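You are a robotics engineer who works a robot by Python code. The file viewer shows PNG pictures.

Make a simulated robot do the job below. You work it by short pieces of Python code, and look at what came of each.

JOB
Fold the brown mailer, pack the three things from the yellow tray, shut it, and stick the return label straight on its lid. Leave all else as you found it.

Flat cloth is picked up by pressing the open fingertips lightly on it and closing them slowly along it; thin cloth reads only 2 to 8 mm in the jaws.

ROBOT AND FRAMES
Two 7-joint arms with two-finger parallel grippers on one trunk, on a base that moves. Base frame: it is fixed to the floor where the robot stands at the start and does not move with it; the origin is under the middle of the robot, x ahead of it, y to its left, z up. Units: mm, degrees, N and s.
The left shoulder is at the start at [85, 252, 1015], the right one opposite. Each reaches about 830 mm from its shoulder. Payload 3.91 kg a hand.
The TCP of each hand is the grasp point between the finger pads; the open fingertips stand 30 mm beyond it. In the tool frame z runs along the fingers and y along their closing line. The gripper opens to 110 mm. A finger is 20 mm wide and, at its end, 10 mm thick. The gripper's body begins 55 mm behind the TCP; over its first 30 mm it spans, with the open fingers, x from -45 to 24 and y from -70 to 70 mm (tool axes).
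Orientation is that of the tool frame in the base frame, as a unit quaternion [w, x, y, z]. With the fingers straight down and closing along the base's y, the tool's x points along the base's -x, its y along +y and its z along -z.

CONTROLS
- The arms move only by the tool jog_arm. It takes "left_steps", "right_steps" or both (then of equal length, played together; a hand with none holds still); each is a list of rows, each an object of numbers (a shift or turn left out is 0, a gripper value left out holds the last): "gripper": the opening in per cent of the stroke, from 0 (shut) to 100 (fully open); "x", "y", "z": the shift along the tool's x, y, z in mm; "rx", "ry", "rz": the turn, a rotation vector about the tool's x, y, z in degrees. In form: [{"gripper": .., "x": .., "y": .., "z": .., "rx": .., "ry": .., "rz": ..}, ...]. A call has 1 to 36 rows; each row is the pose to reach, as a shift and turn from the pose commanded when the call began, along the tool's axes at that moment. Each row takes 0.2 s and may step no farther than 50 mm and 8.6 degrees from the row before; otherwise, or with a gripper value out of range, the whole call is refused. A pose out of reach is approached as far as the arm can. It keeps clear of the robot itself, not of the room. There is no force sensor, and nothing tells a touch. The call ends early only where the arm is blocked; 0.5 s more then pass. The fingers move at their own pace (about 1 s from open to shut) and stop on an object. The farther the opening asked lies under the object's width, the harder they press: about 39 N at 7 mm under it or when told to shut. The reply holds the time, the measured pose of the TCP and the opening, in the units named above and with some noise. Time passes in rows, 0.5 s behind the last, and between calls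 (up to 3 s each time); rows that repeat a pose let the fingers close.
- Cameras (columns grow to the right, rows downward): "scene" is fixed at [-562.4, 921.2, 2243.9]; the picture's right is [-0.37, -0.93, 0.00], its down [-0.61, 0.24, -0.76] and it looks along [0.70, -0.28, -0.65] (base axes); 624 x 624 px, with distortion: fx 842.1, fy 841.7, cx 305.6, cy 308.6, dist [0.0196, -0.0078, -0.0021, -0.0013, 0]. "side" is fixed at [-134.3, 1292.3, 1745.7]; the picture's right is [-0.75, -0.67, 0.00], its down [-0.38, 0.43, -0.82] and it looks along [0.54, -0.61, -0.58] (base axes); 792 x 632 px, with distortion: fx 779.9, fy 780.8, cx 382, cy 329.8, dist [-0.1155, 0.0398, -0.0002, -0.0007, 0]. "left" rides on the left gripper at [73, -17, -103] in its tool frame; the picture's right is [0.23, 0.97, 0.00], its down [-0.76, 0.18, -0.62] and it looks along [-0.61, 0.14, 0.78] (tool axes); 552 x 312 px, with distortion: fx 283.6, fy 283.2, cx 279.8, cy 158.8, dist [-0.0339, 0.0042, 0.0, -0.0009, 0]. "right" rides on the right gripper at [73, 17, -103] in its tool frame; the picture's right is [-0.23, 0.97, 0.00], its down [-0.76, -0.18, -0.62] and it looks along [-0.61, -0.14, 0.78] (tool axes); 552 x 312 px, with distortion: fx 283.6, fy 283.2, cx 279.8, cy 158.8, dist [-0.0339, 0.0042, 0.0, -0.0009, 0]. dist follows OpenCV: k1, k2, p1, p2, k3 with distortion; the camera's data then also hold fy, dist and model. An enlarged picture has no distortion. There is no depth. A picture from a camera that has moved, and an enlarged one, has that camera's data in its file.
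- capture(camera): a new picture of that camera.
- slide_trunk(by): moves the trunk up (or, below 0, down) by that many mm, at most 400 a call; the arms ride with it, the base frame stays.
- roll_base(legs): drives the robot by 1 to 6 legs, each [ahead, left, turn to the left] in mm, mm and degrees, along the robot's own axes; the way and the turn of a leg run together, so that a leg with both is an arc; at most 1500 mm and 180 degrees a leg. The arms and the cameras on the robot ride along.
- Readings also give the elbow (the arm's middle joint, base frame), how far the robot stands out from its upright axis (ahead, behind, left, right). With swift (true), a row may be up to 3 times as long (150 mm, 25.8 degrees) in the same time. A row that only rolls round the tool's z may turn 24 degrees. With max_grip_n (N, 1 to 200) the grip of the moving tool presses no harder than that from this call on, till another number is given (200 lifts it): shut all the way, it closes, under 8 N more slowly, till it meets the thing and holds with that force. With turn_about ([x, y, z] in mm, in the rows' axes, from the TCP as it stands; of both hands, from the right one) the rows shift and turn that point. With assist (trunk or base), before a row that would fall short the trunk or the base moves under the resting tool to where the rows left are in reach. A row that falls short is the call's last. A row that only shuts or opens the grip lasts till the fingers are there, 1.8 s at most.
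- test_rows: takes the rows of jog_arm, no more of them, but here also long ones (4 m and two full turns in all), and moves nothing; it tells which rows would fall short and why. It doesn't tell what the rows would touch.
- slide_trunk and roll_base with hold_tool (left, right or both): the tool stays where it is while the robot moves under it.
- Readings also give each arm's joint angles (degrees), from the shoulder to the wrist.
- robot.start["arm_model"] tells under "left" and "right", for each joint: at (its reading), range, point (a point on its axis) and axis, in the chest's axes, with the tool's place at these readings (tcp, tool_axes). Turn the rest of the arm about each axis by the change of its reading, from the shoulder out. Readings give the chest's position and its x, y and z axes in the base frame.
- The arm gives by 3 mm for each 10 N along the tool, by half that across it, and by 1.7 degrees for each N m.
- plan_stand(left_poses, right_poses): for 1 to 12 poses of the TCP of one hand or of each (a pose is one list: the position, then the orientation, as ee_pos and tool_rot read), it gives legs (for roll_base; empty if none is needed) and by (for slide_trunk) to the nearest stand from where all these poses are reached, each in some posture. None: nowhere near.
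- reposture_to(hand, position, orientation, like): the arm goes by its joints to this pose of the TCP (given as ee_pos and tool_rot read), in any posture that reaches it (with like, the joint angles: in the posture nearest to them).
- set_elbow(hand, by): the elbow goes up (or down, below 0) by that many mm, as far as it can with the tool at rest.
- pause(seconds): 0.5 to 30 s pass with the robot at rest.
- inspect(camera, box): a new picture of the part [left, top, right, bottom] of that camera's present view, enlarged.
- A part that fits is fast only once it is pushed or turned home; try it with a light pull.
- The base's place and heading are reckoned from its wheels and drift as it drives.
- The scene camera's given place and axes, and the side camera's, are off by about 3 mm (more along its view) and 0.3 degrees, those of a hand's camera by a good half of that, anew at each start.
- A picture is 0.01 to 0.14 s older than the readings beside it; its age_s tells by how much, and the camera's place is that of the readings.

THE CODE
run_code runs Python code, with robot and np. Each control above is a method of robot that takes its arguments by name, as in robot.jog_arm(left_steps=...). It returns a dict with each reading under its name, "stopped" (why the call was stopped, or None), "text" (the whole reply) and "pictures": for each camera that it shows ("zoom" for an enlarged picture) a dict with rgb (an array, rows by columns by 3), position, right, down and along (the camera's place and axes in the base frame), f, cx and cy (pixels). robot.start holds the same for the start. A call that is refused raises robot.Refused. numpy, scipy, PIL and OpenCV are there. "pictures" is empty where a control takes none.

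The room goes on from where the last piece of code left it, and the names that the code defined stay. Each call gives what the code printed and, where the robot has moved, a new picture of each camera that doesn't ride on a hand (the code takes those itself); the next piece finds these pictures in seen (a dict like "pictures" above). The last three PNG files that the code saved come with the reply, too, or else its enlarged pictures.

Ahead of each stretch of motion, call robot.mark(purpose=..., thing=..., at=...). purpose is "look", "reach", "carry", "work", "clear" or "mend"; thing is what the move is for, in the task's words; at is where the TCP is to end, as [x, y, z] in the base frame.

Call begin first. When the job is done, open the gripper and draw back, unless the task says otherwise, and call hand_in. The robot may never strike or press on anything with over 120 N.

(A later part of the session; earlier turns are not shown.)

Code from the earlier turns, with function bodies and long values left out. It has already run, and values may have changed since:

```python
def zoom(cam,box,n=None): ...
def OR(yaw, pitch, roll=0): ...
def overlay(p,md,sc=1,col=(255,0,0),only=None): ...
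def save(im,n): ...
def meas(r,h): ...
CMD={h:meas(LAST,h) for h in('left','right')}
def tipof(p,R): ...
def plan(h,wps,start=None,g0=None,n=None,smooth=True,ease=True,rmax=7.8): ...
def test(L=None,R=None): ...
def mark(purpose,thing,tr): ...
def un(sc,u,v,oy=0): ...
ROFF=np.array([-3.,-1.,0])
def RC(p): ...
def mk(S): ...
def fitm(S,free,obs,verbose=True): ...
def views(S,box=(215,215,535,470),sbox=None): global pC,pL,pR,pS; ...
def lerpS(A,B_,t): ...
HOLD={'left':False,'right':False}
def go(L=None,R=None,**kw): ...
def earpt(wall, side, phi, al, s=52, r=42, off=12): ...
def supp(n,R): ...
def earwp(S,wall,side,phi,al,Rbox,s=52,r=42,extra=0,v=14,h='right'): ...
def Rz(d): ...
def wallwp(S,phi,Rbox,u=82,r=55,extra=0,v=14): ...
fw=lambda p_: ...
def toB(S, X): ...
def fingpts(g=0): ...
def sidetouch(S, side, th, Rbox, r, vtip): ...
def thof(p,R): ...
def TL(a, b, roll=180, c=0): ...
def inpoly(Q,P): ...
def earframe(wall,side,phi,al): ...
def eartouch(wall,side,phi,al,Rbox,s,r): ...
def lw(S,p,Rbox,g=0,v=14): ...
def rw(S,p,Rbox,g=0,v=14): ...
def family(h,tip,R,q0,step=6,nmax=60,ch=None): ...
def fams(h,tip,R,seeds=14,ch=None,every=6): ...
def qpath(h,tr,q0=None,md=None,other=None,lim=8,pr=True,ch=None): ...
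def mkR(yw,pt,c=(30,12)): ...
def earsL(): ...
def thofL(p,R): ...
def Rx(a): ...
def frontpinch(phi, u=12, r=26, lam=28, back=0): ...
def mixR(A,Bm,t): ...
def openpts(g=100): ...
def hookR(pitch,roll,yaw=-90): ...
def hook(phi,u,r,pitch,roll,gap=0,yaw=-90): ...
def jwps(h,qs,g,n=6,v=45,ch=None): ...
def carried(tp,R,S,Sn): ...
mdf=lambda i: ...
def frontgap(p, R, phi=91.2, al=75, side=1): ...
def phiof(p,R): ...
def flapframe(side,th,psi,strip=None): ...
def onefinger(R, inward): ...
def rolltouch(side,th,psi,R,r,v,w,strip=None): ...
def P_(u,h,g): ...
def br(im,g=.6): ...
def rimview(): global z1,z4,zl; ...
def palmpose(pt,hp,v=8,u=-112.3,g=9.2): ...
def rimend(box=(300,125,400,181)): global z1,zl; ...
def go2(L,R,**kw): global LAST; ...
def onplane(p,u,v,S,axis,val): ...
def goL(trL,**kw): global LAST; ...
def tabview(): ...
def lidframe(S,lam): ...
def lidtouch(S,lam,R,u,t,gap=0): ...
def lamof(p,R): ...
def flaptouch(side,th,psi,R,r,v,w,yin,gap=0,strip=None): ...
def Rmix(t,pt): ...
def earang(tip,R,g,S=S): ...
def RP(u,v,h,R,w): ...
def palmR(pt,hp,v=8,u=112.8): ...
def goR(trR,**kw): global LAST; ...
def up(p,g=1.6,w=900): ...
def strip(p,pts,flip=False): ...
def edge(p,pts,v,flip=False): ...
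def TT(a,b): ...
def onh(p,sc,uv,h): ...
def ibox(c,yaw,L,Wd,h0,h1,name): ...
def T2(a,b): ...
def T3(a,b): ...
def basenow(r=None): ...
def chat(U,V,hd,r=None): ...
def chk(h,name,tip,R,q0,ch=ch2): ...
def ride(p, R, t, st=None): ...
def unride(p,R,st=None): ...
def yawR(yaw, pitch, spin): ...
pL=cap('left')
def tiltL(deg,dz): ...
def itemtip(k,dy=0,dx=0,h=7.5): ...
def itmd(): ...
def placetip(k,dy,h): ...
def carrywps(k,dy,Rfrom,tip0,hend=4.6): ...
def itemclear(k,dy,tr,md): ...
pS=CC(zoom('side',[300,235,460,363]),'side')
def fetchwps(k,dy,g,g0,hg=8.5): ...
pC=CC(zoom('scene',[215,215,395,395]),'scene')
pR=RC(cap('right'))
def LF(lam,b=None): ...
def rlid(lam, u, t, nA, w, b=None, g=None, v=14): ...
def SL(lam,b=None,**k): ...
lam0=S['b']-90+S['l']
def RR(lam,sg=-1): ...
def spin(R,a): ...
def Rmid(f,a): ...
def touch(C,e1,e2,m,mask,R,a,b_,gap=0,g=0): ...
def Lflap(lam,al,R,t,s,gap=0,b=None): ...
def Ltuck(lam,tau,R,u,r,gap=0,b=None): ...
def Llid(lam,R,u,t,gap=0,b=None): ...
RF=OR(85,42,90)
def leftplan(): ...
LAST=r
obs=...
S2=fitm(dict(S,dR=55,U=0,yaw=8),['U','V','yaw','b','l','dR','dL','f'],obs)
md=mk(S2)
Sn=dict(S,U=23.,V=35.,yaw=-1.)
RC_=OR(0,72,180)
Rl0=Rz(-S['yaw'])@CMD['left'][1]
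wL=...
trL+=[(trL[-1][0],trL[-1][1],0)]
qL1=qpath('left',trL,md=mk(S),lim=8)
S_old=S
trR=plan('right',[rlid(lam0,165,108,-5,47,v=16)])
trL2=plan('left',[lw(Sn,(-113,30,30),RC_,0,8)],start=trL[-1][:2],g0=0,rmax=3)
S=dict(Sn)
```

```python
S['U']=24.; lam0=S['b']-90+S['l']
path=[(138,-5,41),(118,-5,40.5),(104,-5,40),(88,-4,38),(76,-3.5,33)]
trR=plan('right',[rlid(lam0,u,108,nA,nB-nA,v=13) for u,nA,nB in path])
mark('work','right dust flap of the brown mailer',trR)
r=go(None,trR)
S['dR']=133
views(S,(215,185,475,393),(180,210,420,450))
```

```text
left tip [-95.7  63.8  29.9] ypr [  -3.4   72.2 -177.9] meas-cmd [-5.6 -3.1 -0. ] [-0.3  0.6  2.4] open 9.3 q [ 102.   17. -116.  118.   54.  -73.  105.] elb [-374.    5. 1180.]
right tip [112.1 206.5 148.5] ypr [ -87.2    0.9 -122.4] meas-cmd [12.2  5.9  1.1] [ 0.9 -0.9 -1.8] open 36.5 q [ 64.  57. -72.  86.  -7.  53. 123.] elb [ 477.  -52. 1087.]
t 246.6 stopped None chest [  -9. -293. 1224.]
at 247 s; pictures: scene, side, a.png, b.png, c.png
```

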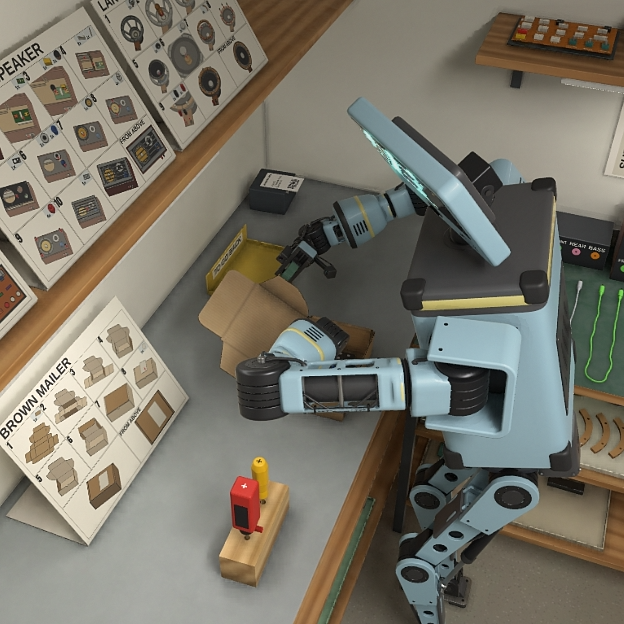

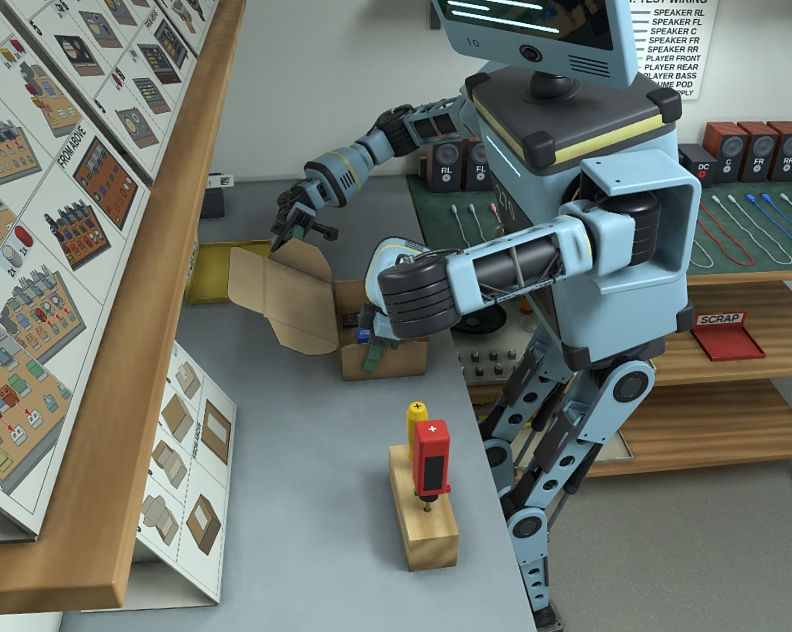

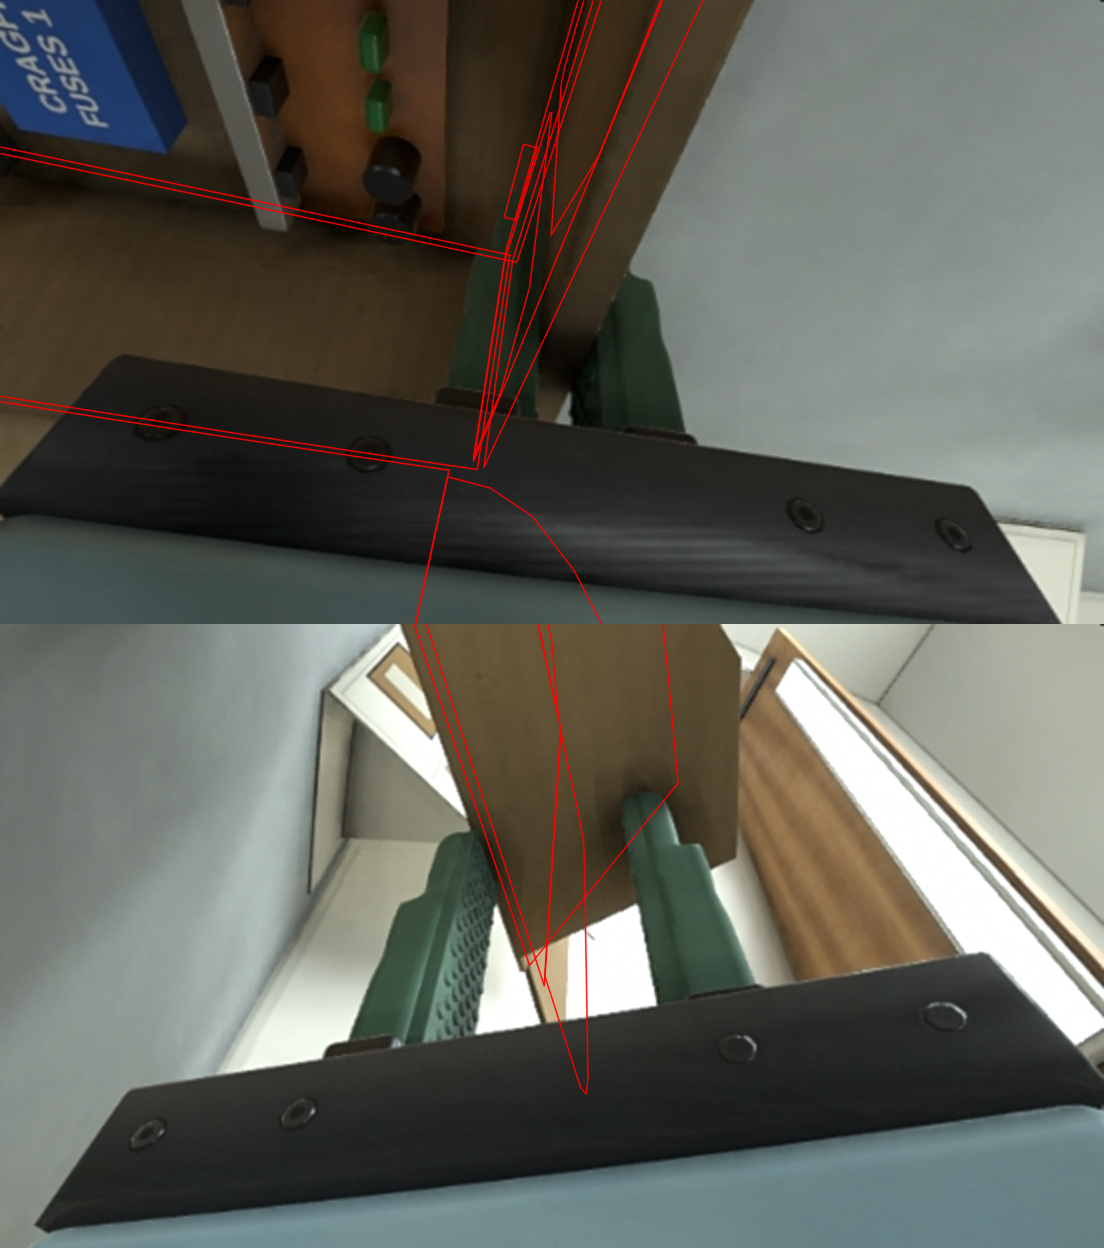

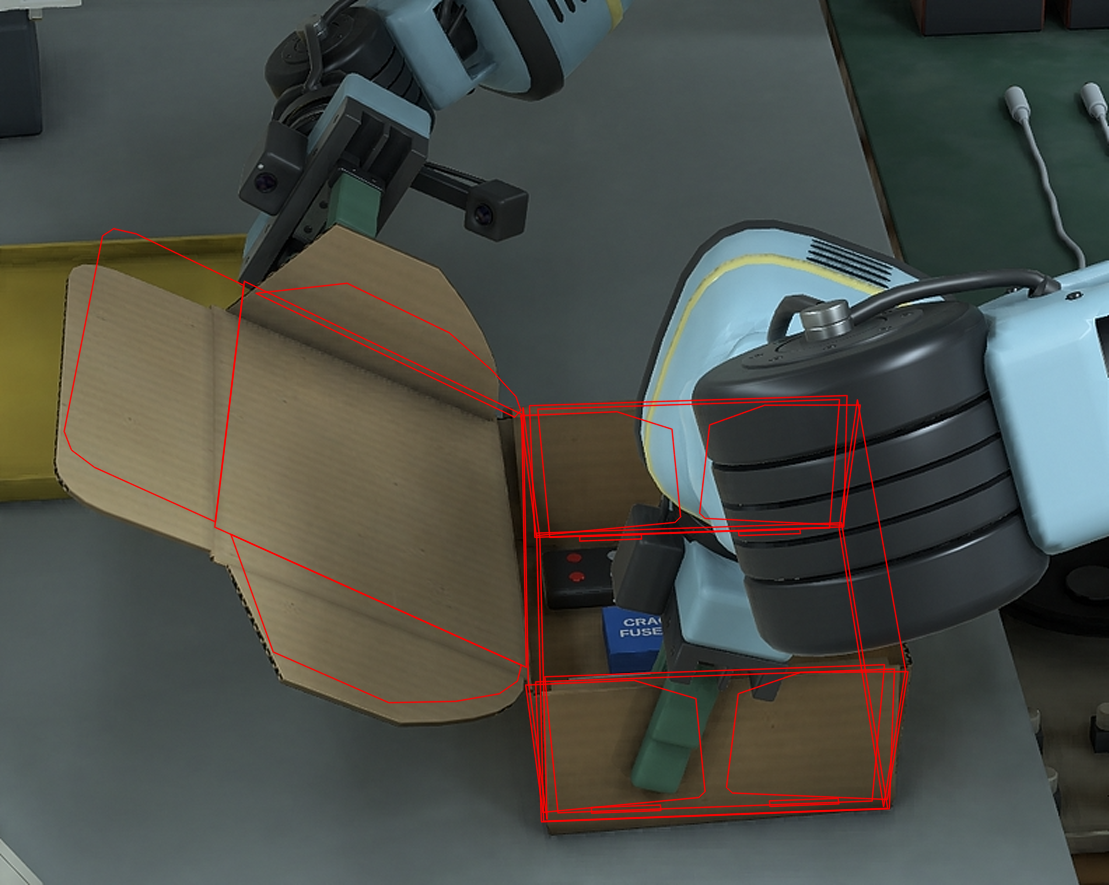

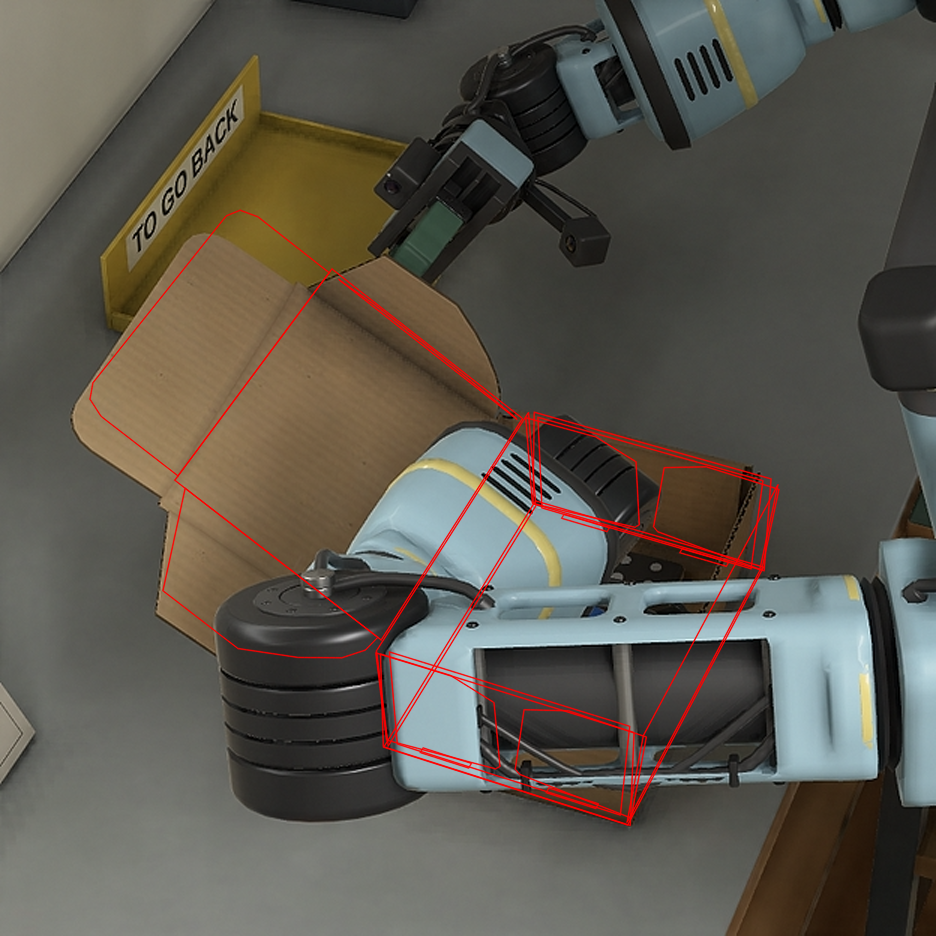

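```python
obs=[(pS,un(1.4,338,225),('dR',5)),(pS,un(1.4,439,269),('dR',4)),(pS,un(1.4,281,683),('dL',5)),(pS,un(1.4,399,723),('dL',4)),(pS,un(1.4,211,556),('l',3)),(pS,un(1.4,217,306),('l',2)),
(pC,un(1.5,386,257),('dR',5)),(pC,un(1.5,458,305),('dR',4)),(pC,un(1.5,157,615),('dL',5)),(pC,un(1.5,161,506),('l',3)),(pC,un(1.5,300,283),('l',2)),(pC,un(1.5,760,475),('f',2)),
(pR,un(2,737,858,624),('dR',5)),(pR,un(2,740,658,624),('dR',4)),(pS,un(1.4,551,833),('base',3))]
S2=fitm(dict(S,dR=100,yaw=3),['U','V','yaw','b','l','dR','dL','f'],obs)
md=mk(S2)
p,R=meas(LAST,'right'); w=LAST['right_opening']
S_=S; S=S2; O,d,n=LF(S2['b']-90+S2['l']); S=S_
for sg in(1,-1):
    X=toB(S2,tipof(p,R)-ROFF+sg*w/2*R[:,1])[0]-O; print('pad tip u,t,n',round(X[0],1),round(X@d,1),round(X@n,1))
z=RC(zoom('right',[190,40,390,190])); save(overlay(z,md,2),'a.png'); save(up(z,.6,1104),'b.png')
```

```text
{'U': 20.8, 'V': 39.5, 'yaw': 2.7, 'tip': 0, 'b': 85.4, 'l': -55.5, 'dR': 93.2, 'dL': -1.8, 'ebR': 90, 'f': 84.5, 'efR': 90, 'oR': 90, 'ebL': 90, 'efL': 90, 'oL': 90, 'iL': 180, 'iR': 180} [0.3 0.4 0.7 0.9 0.7 1.6 0.9 1.1 0.1 1.9 0.4 1.2 1.5 1.2 0.6]
pad tip u,t,n 101.0 103.5 38.6
pad tip u,t,n 103.3 105.0 2.2
at 247 s; pictures: a.png, b.png
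```

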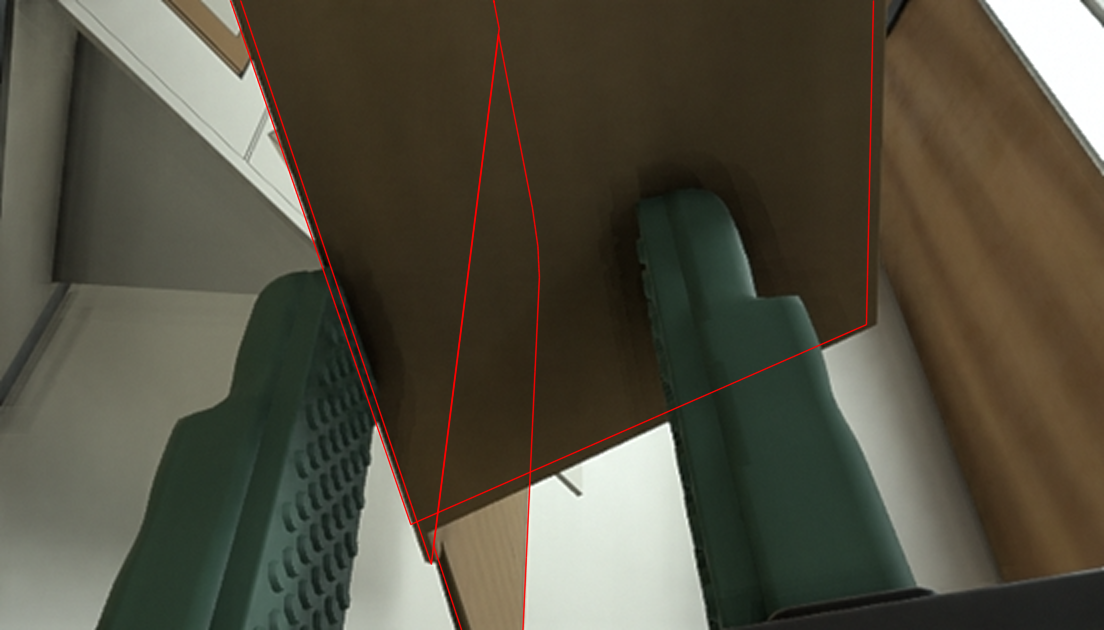

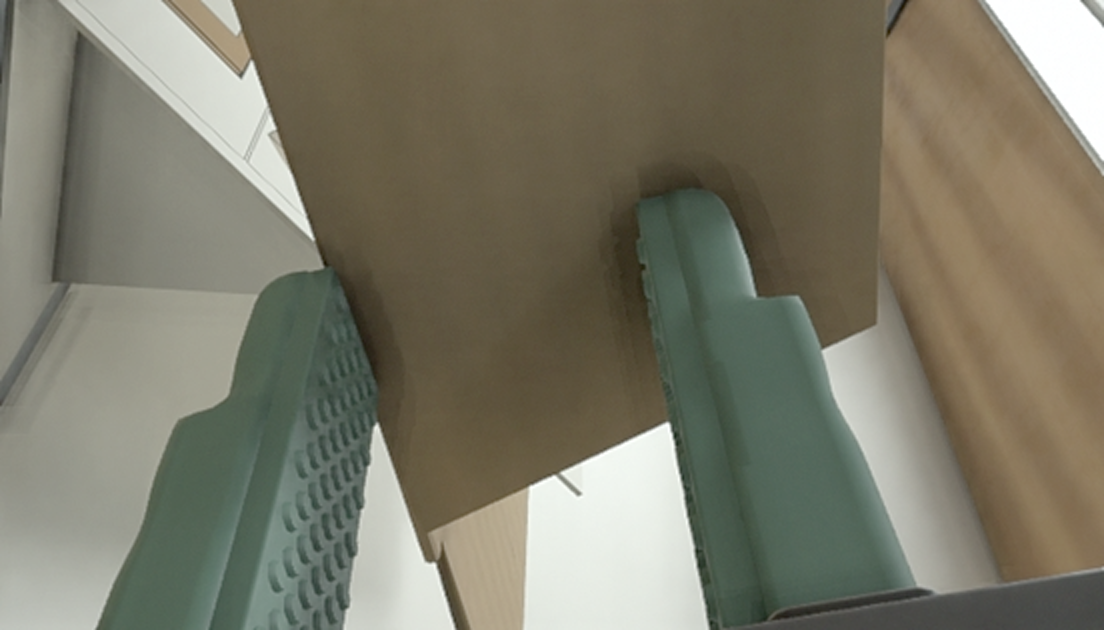

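```python
path=[(100,-4,36),(110,-7,39),(110,-12,39)]
trR=[rlid(lam0,u,107,nA,nB-nA)[:3] for u,nA,nB in path]; trR.append(trR[-1])
trR+=plan('right',[rlid(lam0,u,107,nA,nB-nA,v=8) for u,nA,nB in[(100,-12,39),(91,-10,37.5)]],start=trR[-1][:2],g0=trR[-1][2])
mark('mend','right dust flap of the brown mailer',trR)
r=go(None,trR)
S['dR']=112
views(S,(215,185,475,393))
z=RC(zoom('right',[190,40,390,190])); save(up(z,.6,1104),'c.png')
```

```text
left tip [-88.5  67.   29.5] ypr [  0.4  72.1 179.9] meas-cmd [ 1.1  0.1 -0.4] [-0.1 -0.   0.6] open 9.0 q [ 102.   17. -116.  117.   54.  -72.  104.] elb [-373.    8. 1181.]
right tip [116.5 196.9 144.1] ypr [ -89.     0.1 -121.7] meas-cmd [ 1.6 -2.2 -2.3] [ 0.2 -0.1  0. ] open 51.8 q [ 64.  57. -72.  85.  -7.  56. 123.] elb [ 476.  -53. 1084.]
t 248.7 stopped None chest [ -11. -292. 1223.]
at 249 s; pictures: scene, side, a.png, b.png, c.png
```

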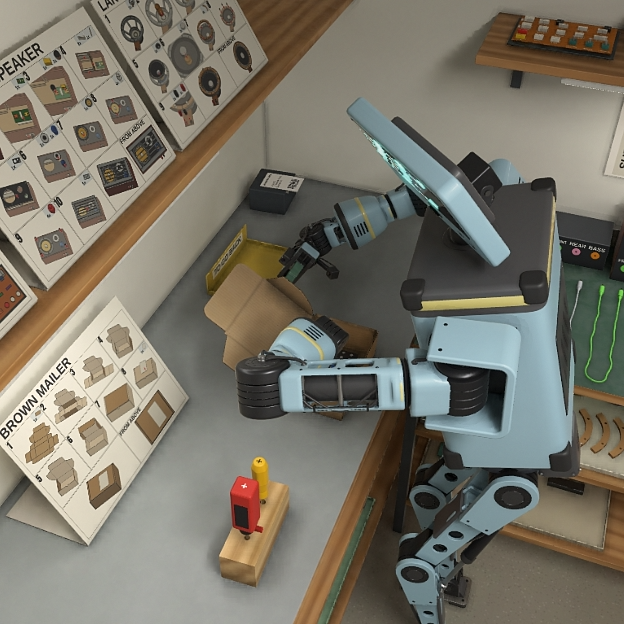

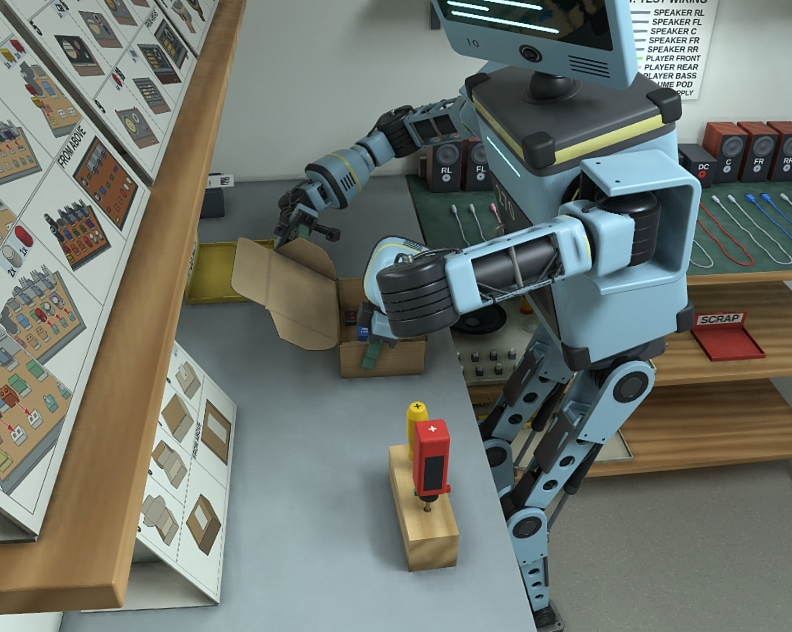

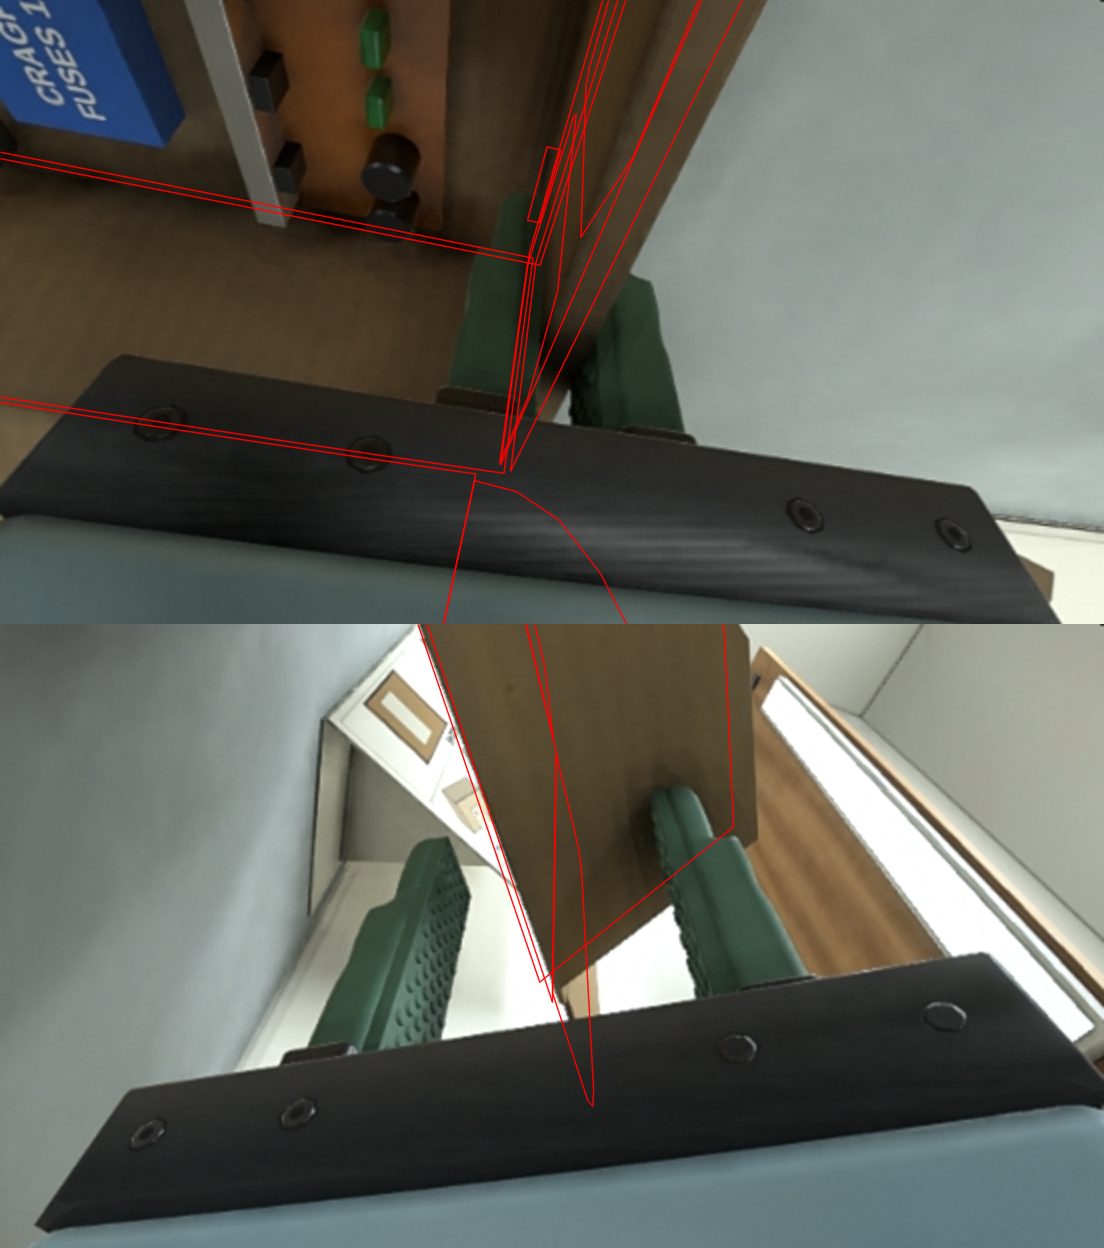

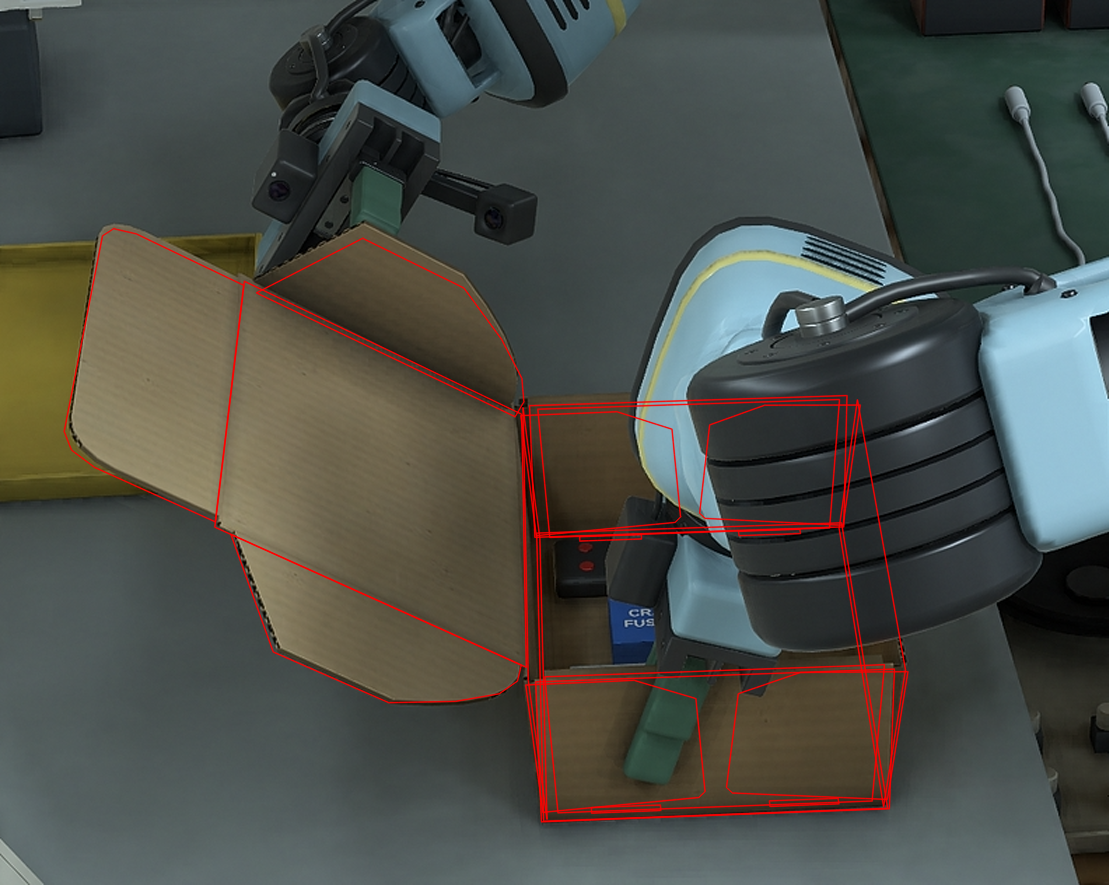

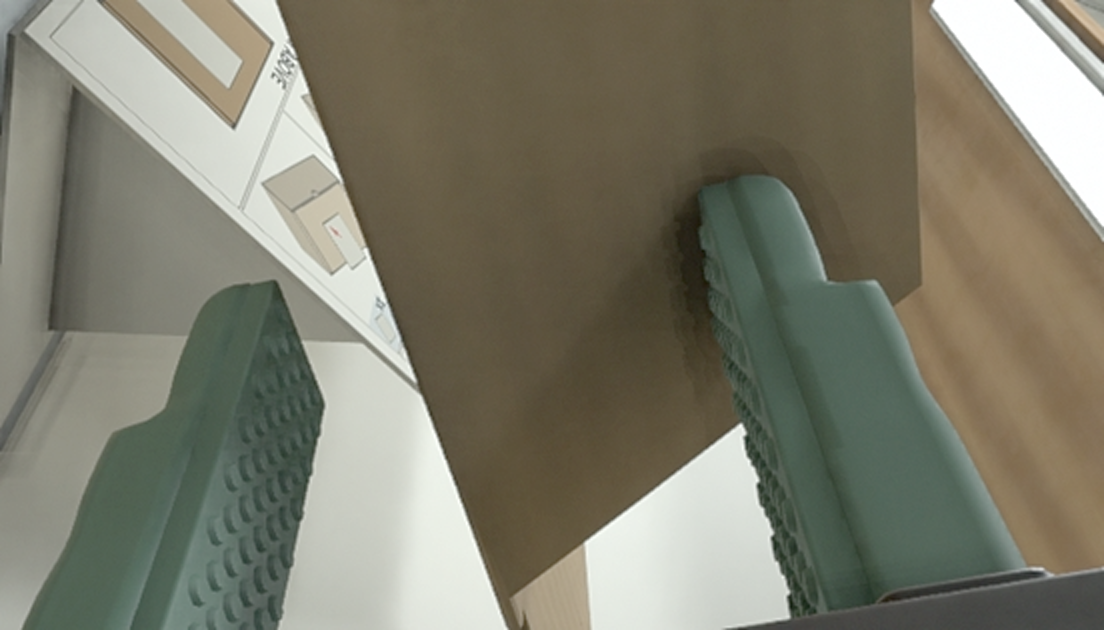

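```python
trR=plan('right',[rlid(lam0,u,107,nA,nB-nA,v=8) for u,nA,nB in[(80,-7,31),(73,-4.5,23),(70,-3,14)]])
p,R,_,_=rlid(lam0,70,107,-1.5,6); trR+=[(p,R,7),(p,R,0)]
mark('work','right dust flap of the brown mailer',trR)
r=goR(trR,max_grip_n=14)
S['dR']=178
views(S,(215,185,475,393))
z=RC(zoom('right',[190,40,390,190])); save(up(z,.6,1104),'c.png')
```

```text
left tip [-88.   67.   29.5] ypr [   0.5   72.2 -180. ] meas-cmd [ 1.5  0.1 -0.4] [-0.2  0.   0.5] open 9.0 q [ 102.   17. -116.  117.   54.  -71.  103.] elb [-373.    8. 1181.]
right tip [ 93.6 205.1 134.4] ypr [ -89.2   -0.7 -121.5] meas-cmd [-0.4 -0.6 -2. ] [-0.   0.7  0.2] open 6.7 q [ 64.  53. -72.  82.  -7.  55. 123.] elb [ 463.  -41. 1071.]
t 252.2 stopped None chest [ -11. -293. 1223.]
[]
at 252 s; pictures: scene, side, a.png, b.png, c.png
```

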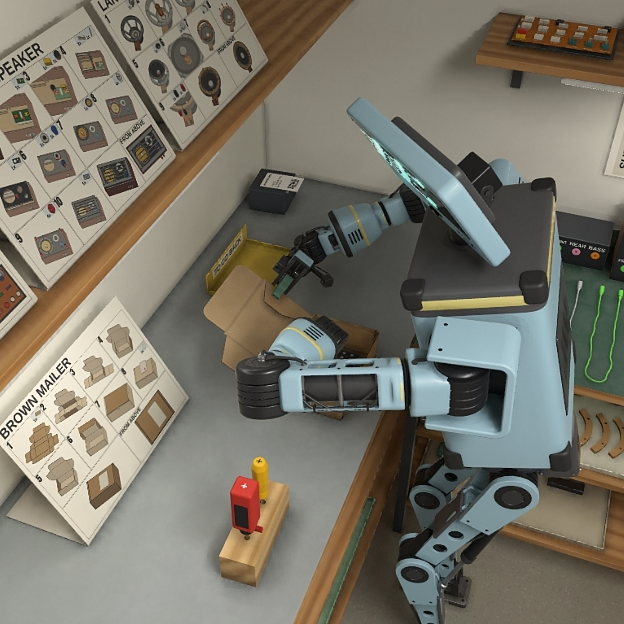

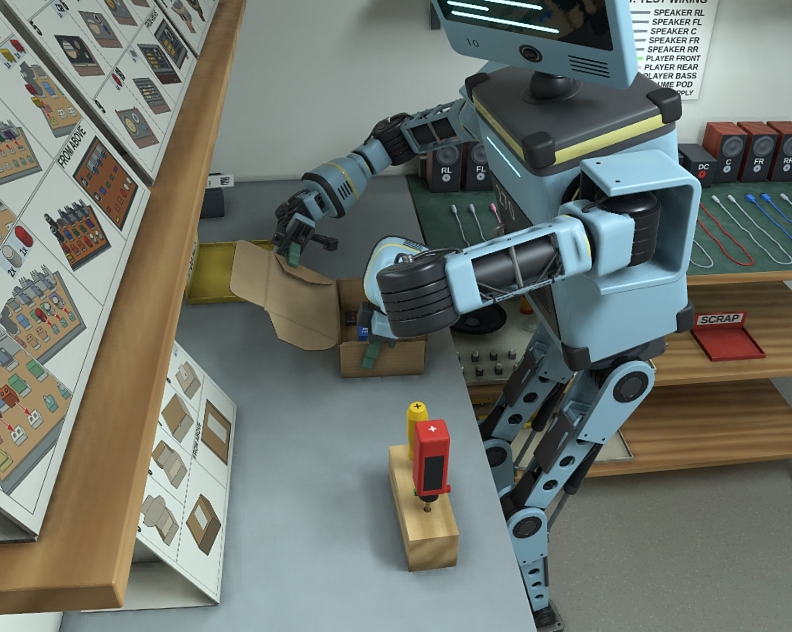

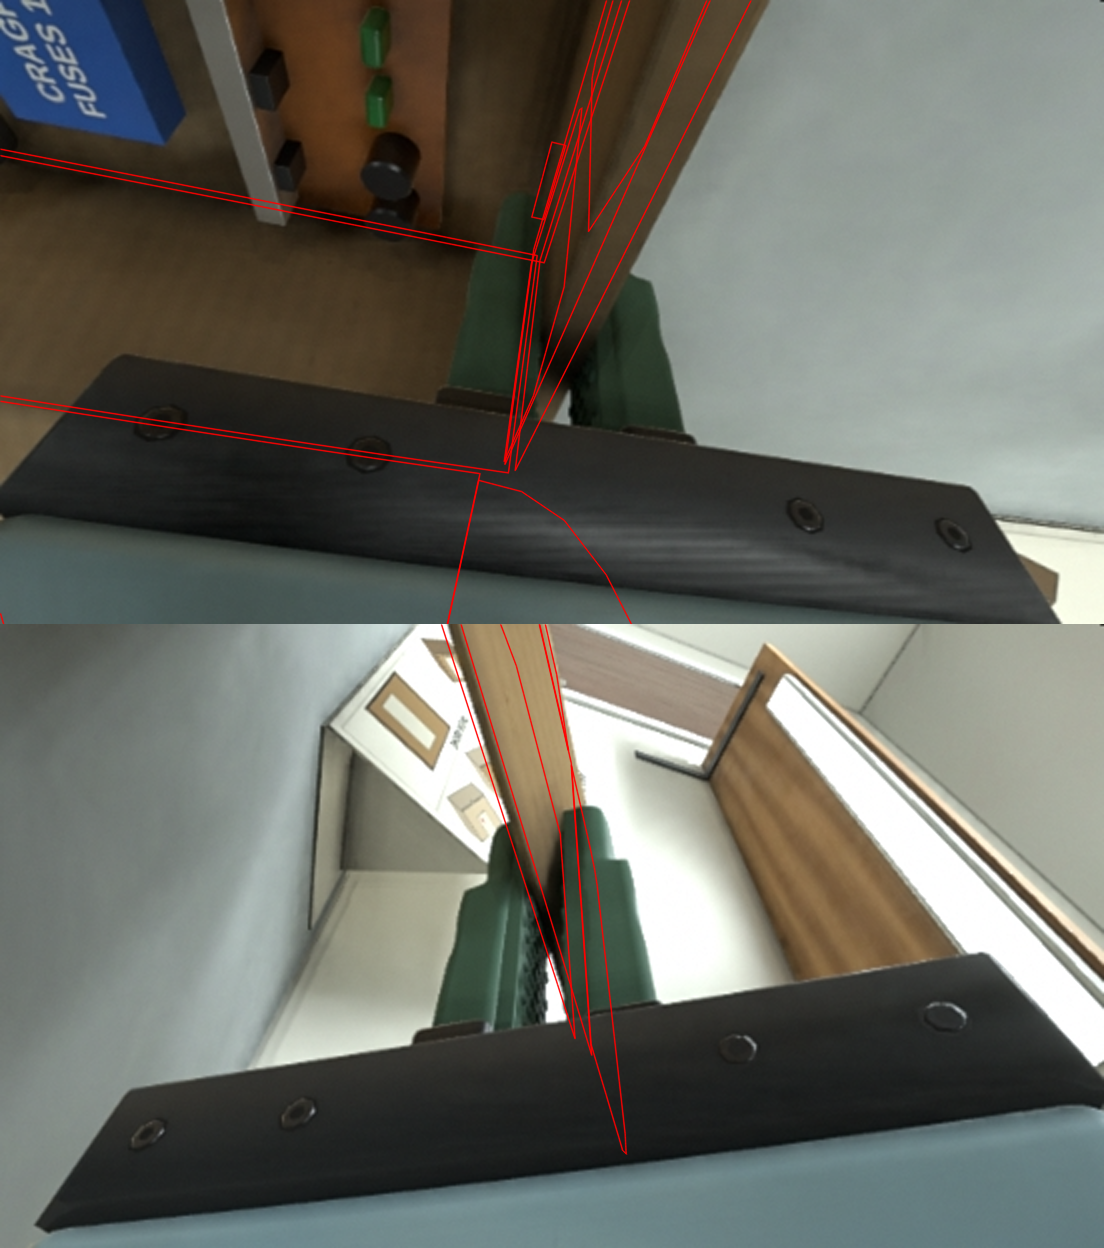

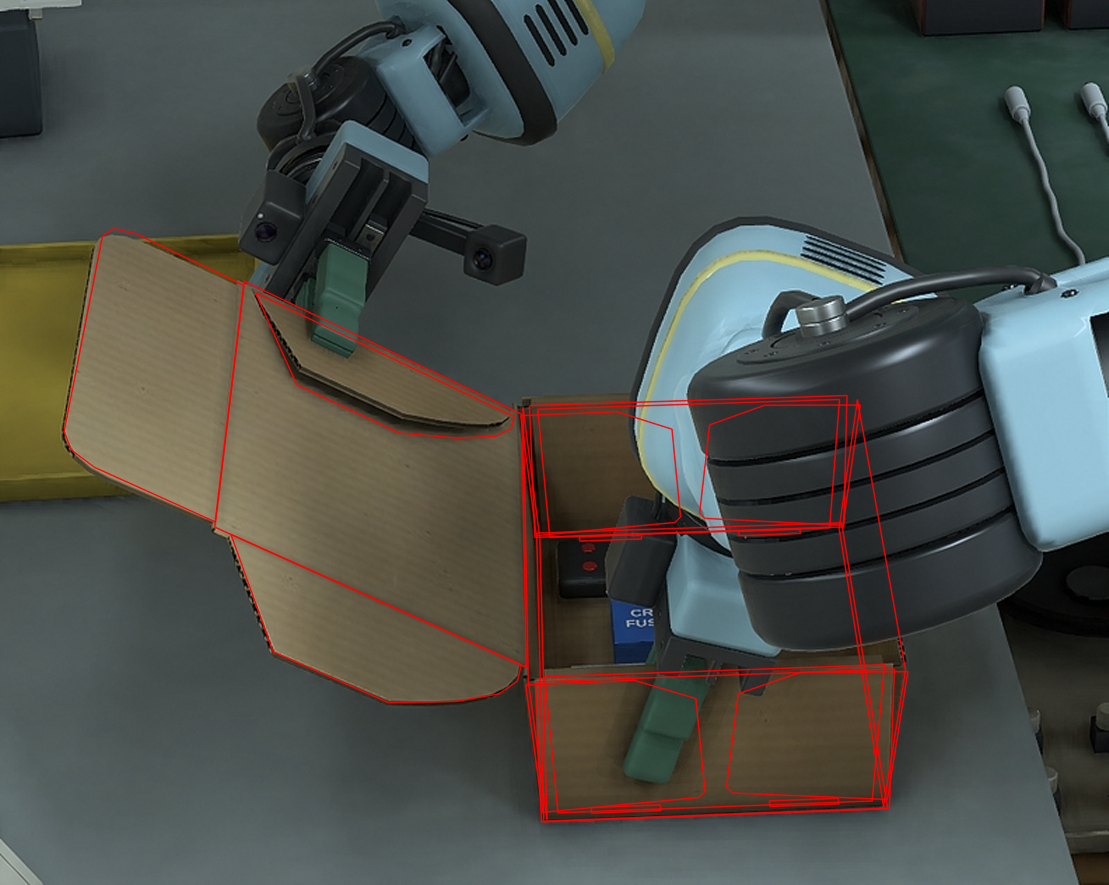

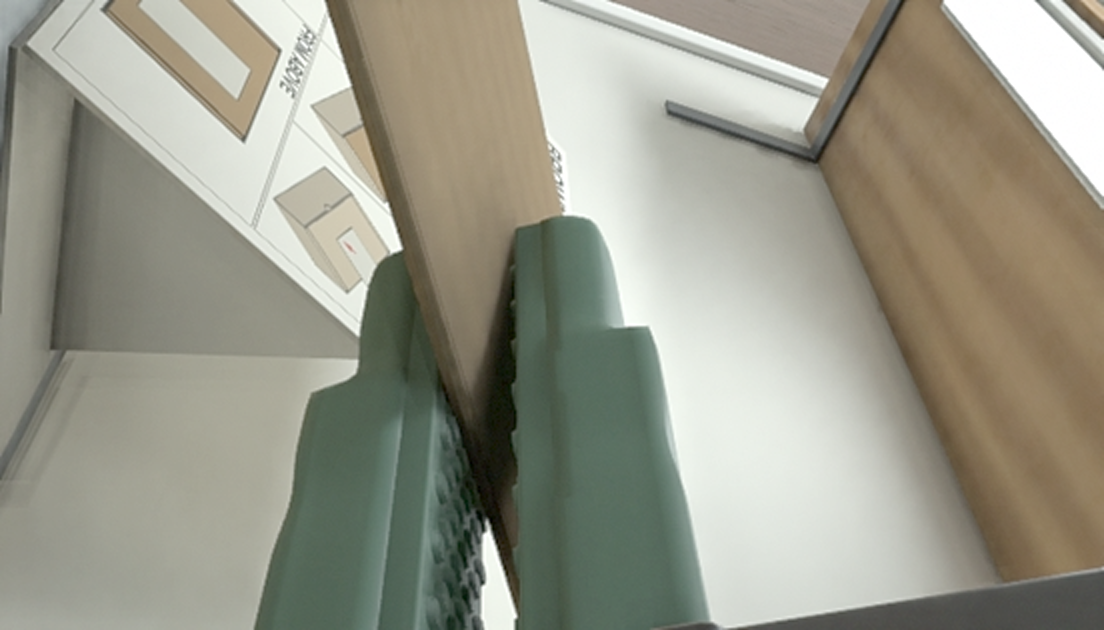

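```python
S['dR']=172; b0=S['b']
def bof(lam): return float(np.interp(lam,[-10,45],[b0,89.]))
def rgrip(lam,v=16): return rlid(lam,70,107,-1.5,6,b=bof(lam),g=0,v=v)
def rarc(l0,l1,n):
    w=np.ones(n); w[0]=w[-1]=.5
    return [rgrip(l)[:3] for l in l0+(l1-l0)*np.cumsum(w)/w.sum()]
pF,info=Lflap(0,0,RF,100,50,6); print(pF,info)
wL=[lw(S,(-113,30,32),RC_,28,14),lw(S,(-113,21,62),RC_,28,22),lw(S,(-115,12,98),mixR(RC_,RF,.1),26,26),lw(S,(-155,35,130),mixR(RC_,RF,.55),8,30),lw(S,(-190,78,168),RF,0,30),lw(S,(-186,pF[1]+3,179),RF,0,20),lw(S,pF,RF,0,16)]
trL=plan('left',wL)
trR=[(*CMD['right'],0)]*2+rarc(lam0,0,10)
lams=[lam0]*2+list(np.linspace(lam0,0,11)[1:])
mdf=lambda i:mk(SL(lams[min(i,len(lams)-1)]))
qL1=qpath('left',trL,md=mdf,other=trR,lim=12); qR1=qpath('right',trR,md={},lim=12)
r=test(trL,trR)
```

```text
[-155.    101.76  178.79] (117, 68)
0 [-88.  67.  30.] [ 103.   16. -116.  117.   55.  -71.  103.]  [-373.    8. 1181.] {'fing-ebL': 4, 'fing-oL': 4, 'fing-iL': 4} {}
1 [-88.  67.  33.] [ 103.   17. -116.  118.   55.  -72.  103.]  [-374.    7. 1183.] {} {}
2 [-89.  60.  54.] [ 105.   17. -114.  121.   57.  -73.  104.]  [-377.    8. 1196.] {} {}
3 [-89.  53.  79.] [ 107.   20. -112.  124.   60.  -73.  104.]  [-390.    3. 1210.] {} {}
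4 [-91.  49. 101.] [ 109.   24. -109.  127.   63.  -71.  102.]  [-411.   -6. 1220.] {} {}
5 [-102.   54.  112.] [ 109.   31. -107.  128.   66.  -63.   96.]  [-448.  -28. 1219.] {} {}
6 [-117.   63.  121.] [ 108.   39. -106.  127.   72.  -56.   86.]  [-484.  -55. 1216.] {} {}
7 [-132.   74.  131.] [ 107.   45. -105.  124.   81.  -49.   75.]  [-509.  -80. 1213.] {} {}
8 [-146.   86.  144.] [ 106.   50. -102.  120.   94.  -45.   60.]  [-526. -100. 1207.] {} {}
9 [-159.  101.  158.] [102.  52. -98. 114. 108. -45.  46.]  [-536. -114. 1196.] {} {}
10 [-165.  117.  169.] [ 98.  53. -94. 108. 120. -47.  35.]  [-536. -117. 1183.] {'fing-dL': 11} {}
11 [-162.  139.  177.] [ 99.  50. -92. 104. 122. -49.  34.]  [-527. -103. 1185.] {'fing-dL': 12} {}
12 [-156.  143.  179.] [ 99.  49. -92. 103. 121. -49.  35.]  [-522.  -97. 1185.] {} {}
13 [-140.  141.  179.] [100.  47. -93. 104. 120. -48.  37.]  [-516.  -90. 1186.] {'fing-dL': 11} {}
14 [-129.  139.  179.] [100.  46. -94. 104. 119. -46.  39.]  [-512.  -85. 1187.] {'fing-dL': 8} {}
0 [ 94. 206. 136.] [ 64.  53. -73.  83.  -8.  55. 123.]  [ 463.  -41. 1074.]  
1 [ 94. 206. 136.] [ 64.  53. -73.  83.  -8.  55. 123.]  [ 463.  -41. 1074.]  
2 [ 94. 202. 141.] [ 64.  54. -72.  84.  -8.  54. 121.]  [ 466.  -44. 1075.]  
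3 [ 94. 195. 150.] [ 63.  56. -70.  88.  -9.  52. 116.]  [ 473.  -50. 1078.]  
4 [ 94. 186. 159.] [ 61.  57. -68.  91. -10.  51. 110.]  [ 480.  -57. 1080.]  
5 [ 94. 177. 167.] [ 60.  59. -67.  94. -11.  50. 105.]  [ 486.  -64. 1082.]  
6 [ 93. 166. 173.] [ 58.  60. -65.  97. -11.  48.  99.]  [ 492.  -72. 1084.]  
7 [ 93. 155. 178.] [ 56.  62. -63. 100. -12.  47.  93.]  [ 498.  -80. 1086.]  
8 [ 93. 144. 182.] [ 54.  63. -61. 103. -12.  45.  87.]  [ 503.  -87. 1087.]  
9 [ 93. 132. 185.] [ 52.  64. -59. 106. -13.  44.  81.]  [ 508.  -95. 1088.]  
10 [ 93. 119. 186.] [ 49.  65. -58. 109. -13.  43.  74.]  [ 513. -104. 1089.]  
11 [ 92. 113. 186.] [ 48.  66. -57. 110. -13.  43.  71.]  [ 515. -108. 1089.]  
every row is in reach
at 252 s; pictures: scene, side
```

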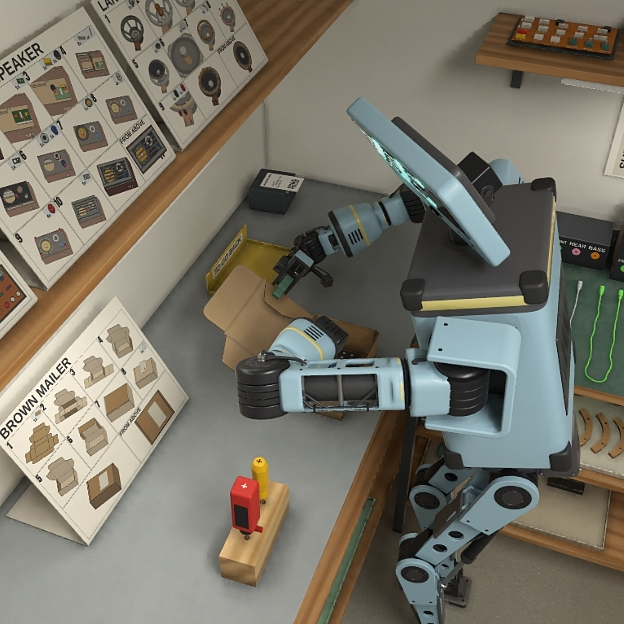

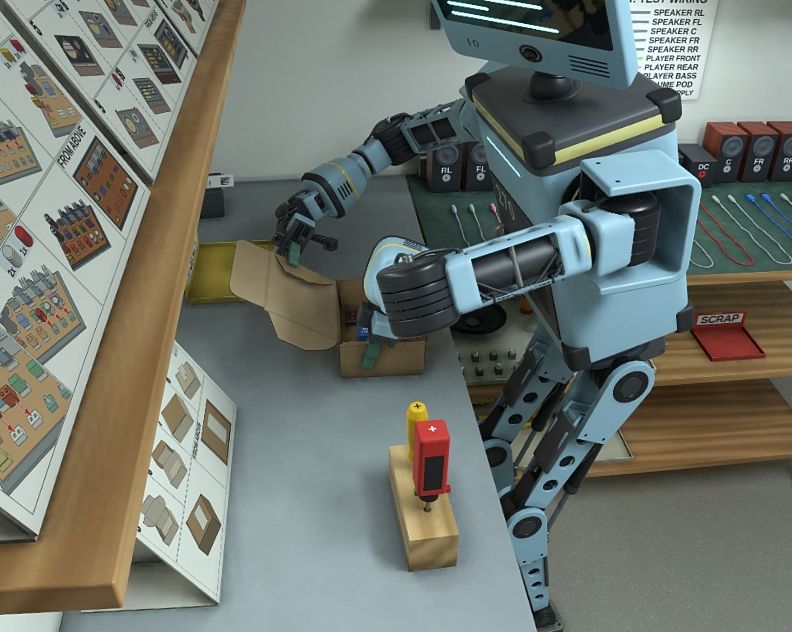

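```python
trL=[(*CMD['left'],28)]+plan('left',wL[1:-1],g0=28)
trR=[(*CMD['right'],0)]*1+rarc(lam0,0,11)
mark('work','lid of the brown mailer',trR)
HOLD['right']=True
r=go(trL,trR,max_grip_n=20)
S=SL(0,bof(0))
views(S,(255,175,495,367),(220,220,420,420))
```

```text
left tip [-159.7  142.4  179.3] ypr [86.5 41.9 89.9] meas-cmd [ 0.4 -0.3  0.2] [-0.1 -0.1 -0.4] open 0.3 q [ 99.  49. -93. 102. 123. -50.  33.] elb [-522.  -99. 1188.]
right tip [ 94.2 112.8 183.6] ypr [ -88.9   -0.  -179.6] meas-cmd [ 1.8 -0.4 -2.2] [-0.4  0.  -0.1] open 6.4 q [ 47.  65. -56. 110. -14.  43.  70.] elb [ 514. -109. 1087.]
t 255.6 stopped None chest [ -10. -294. 1226.]
at 256 s; pictures: scene, side, a.png, b.png, c.png
```

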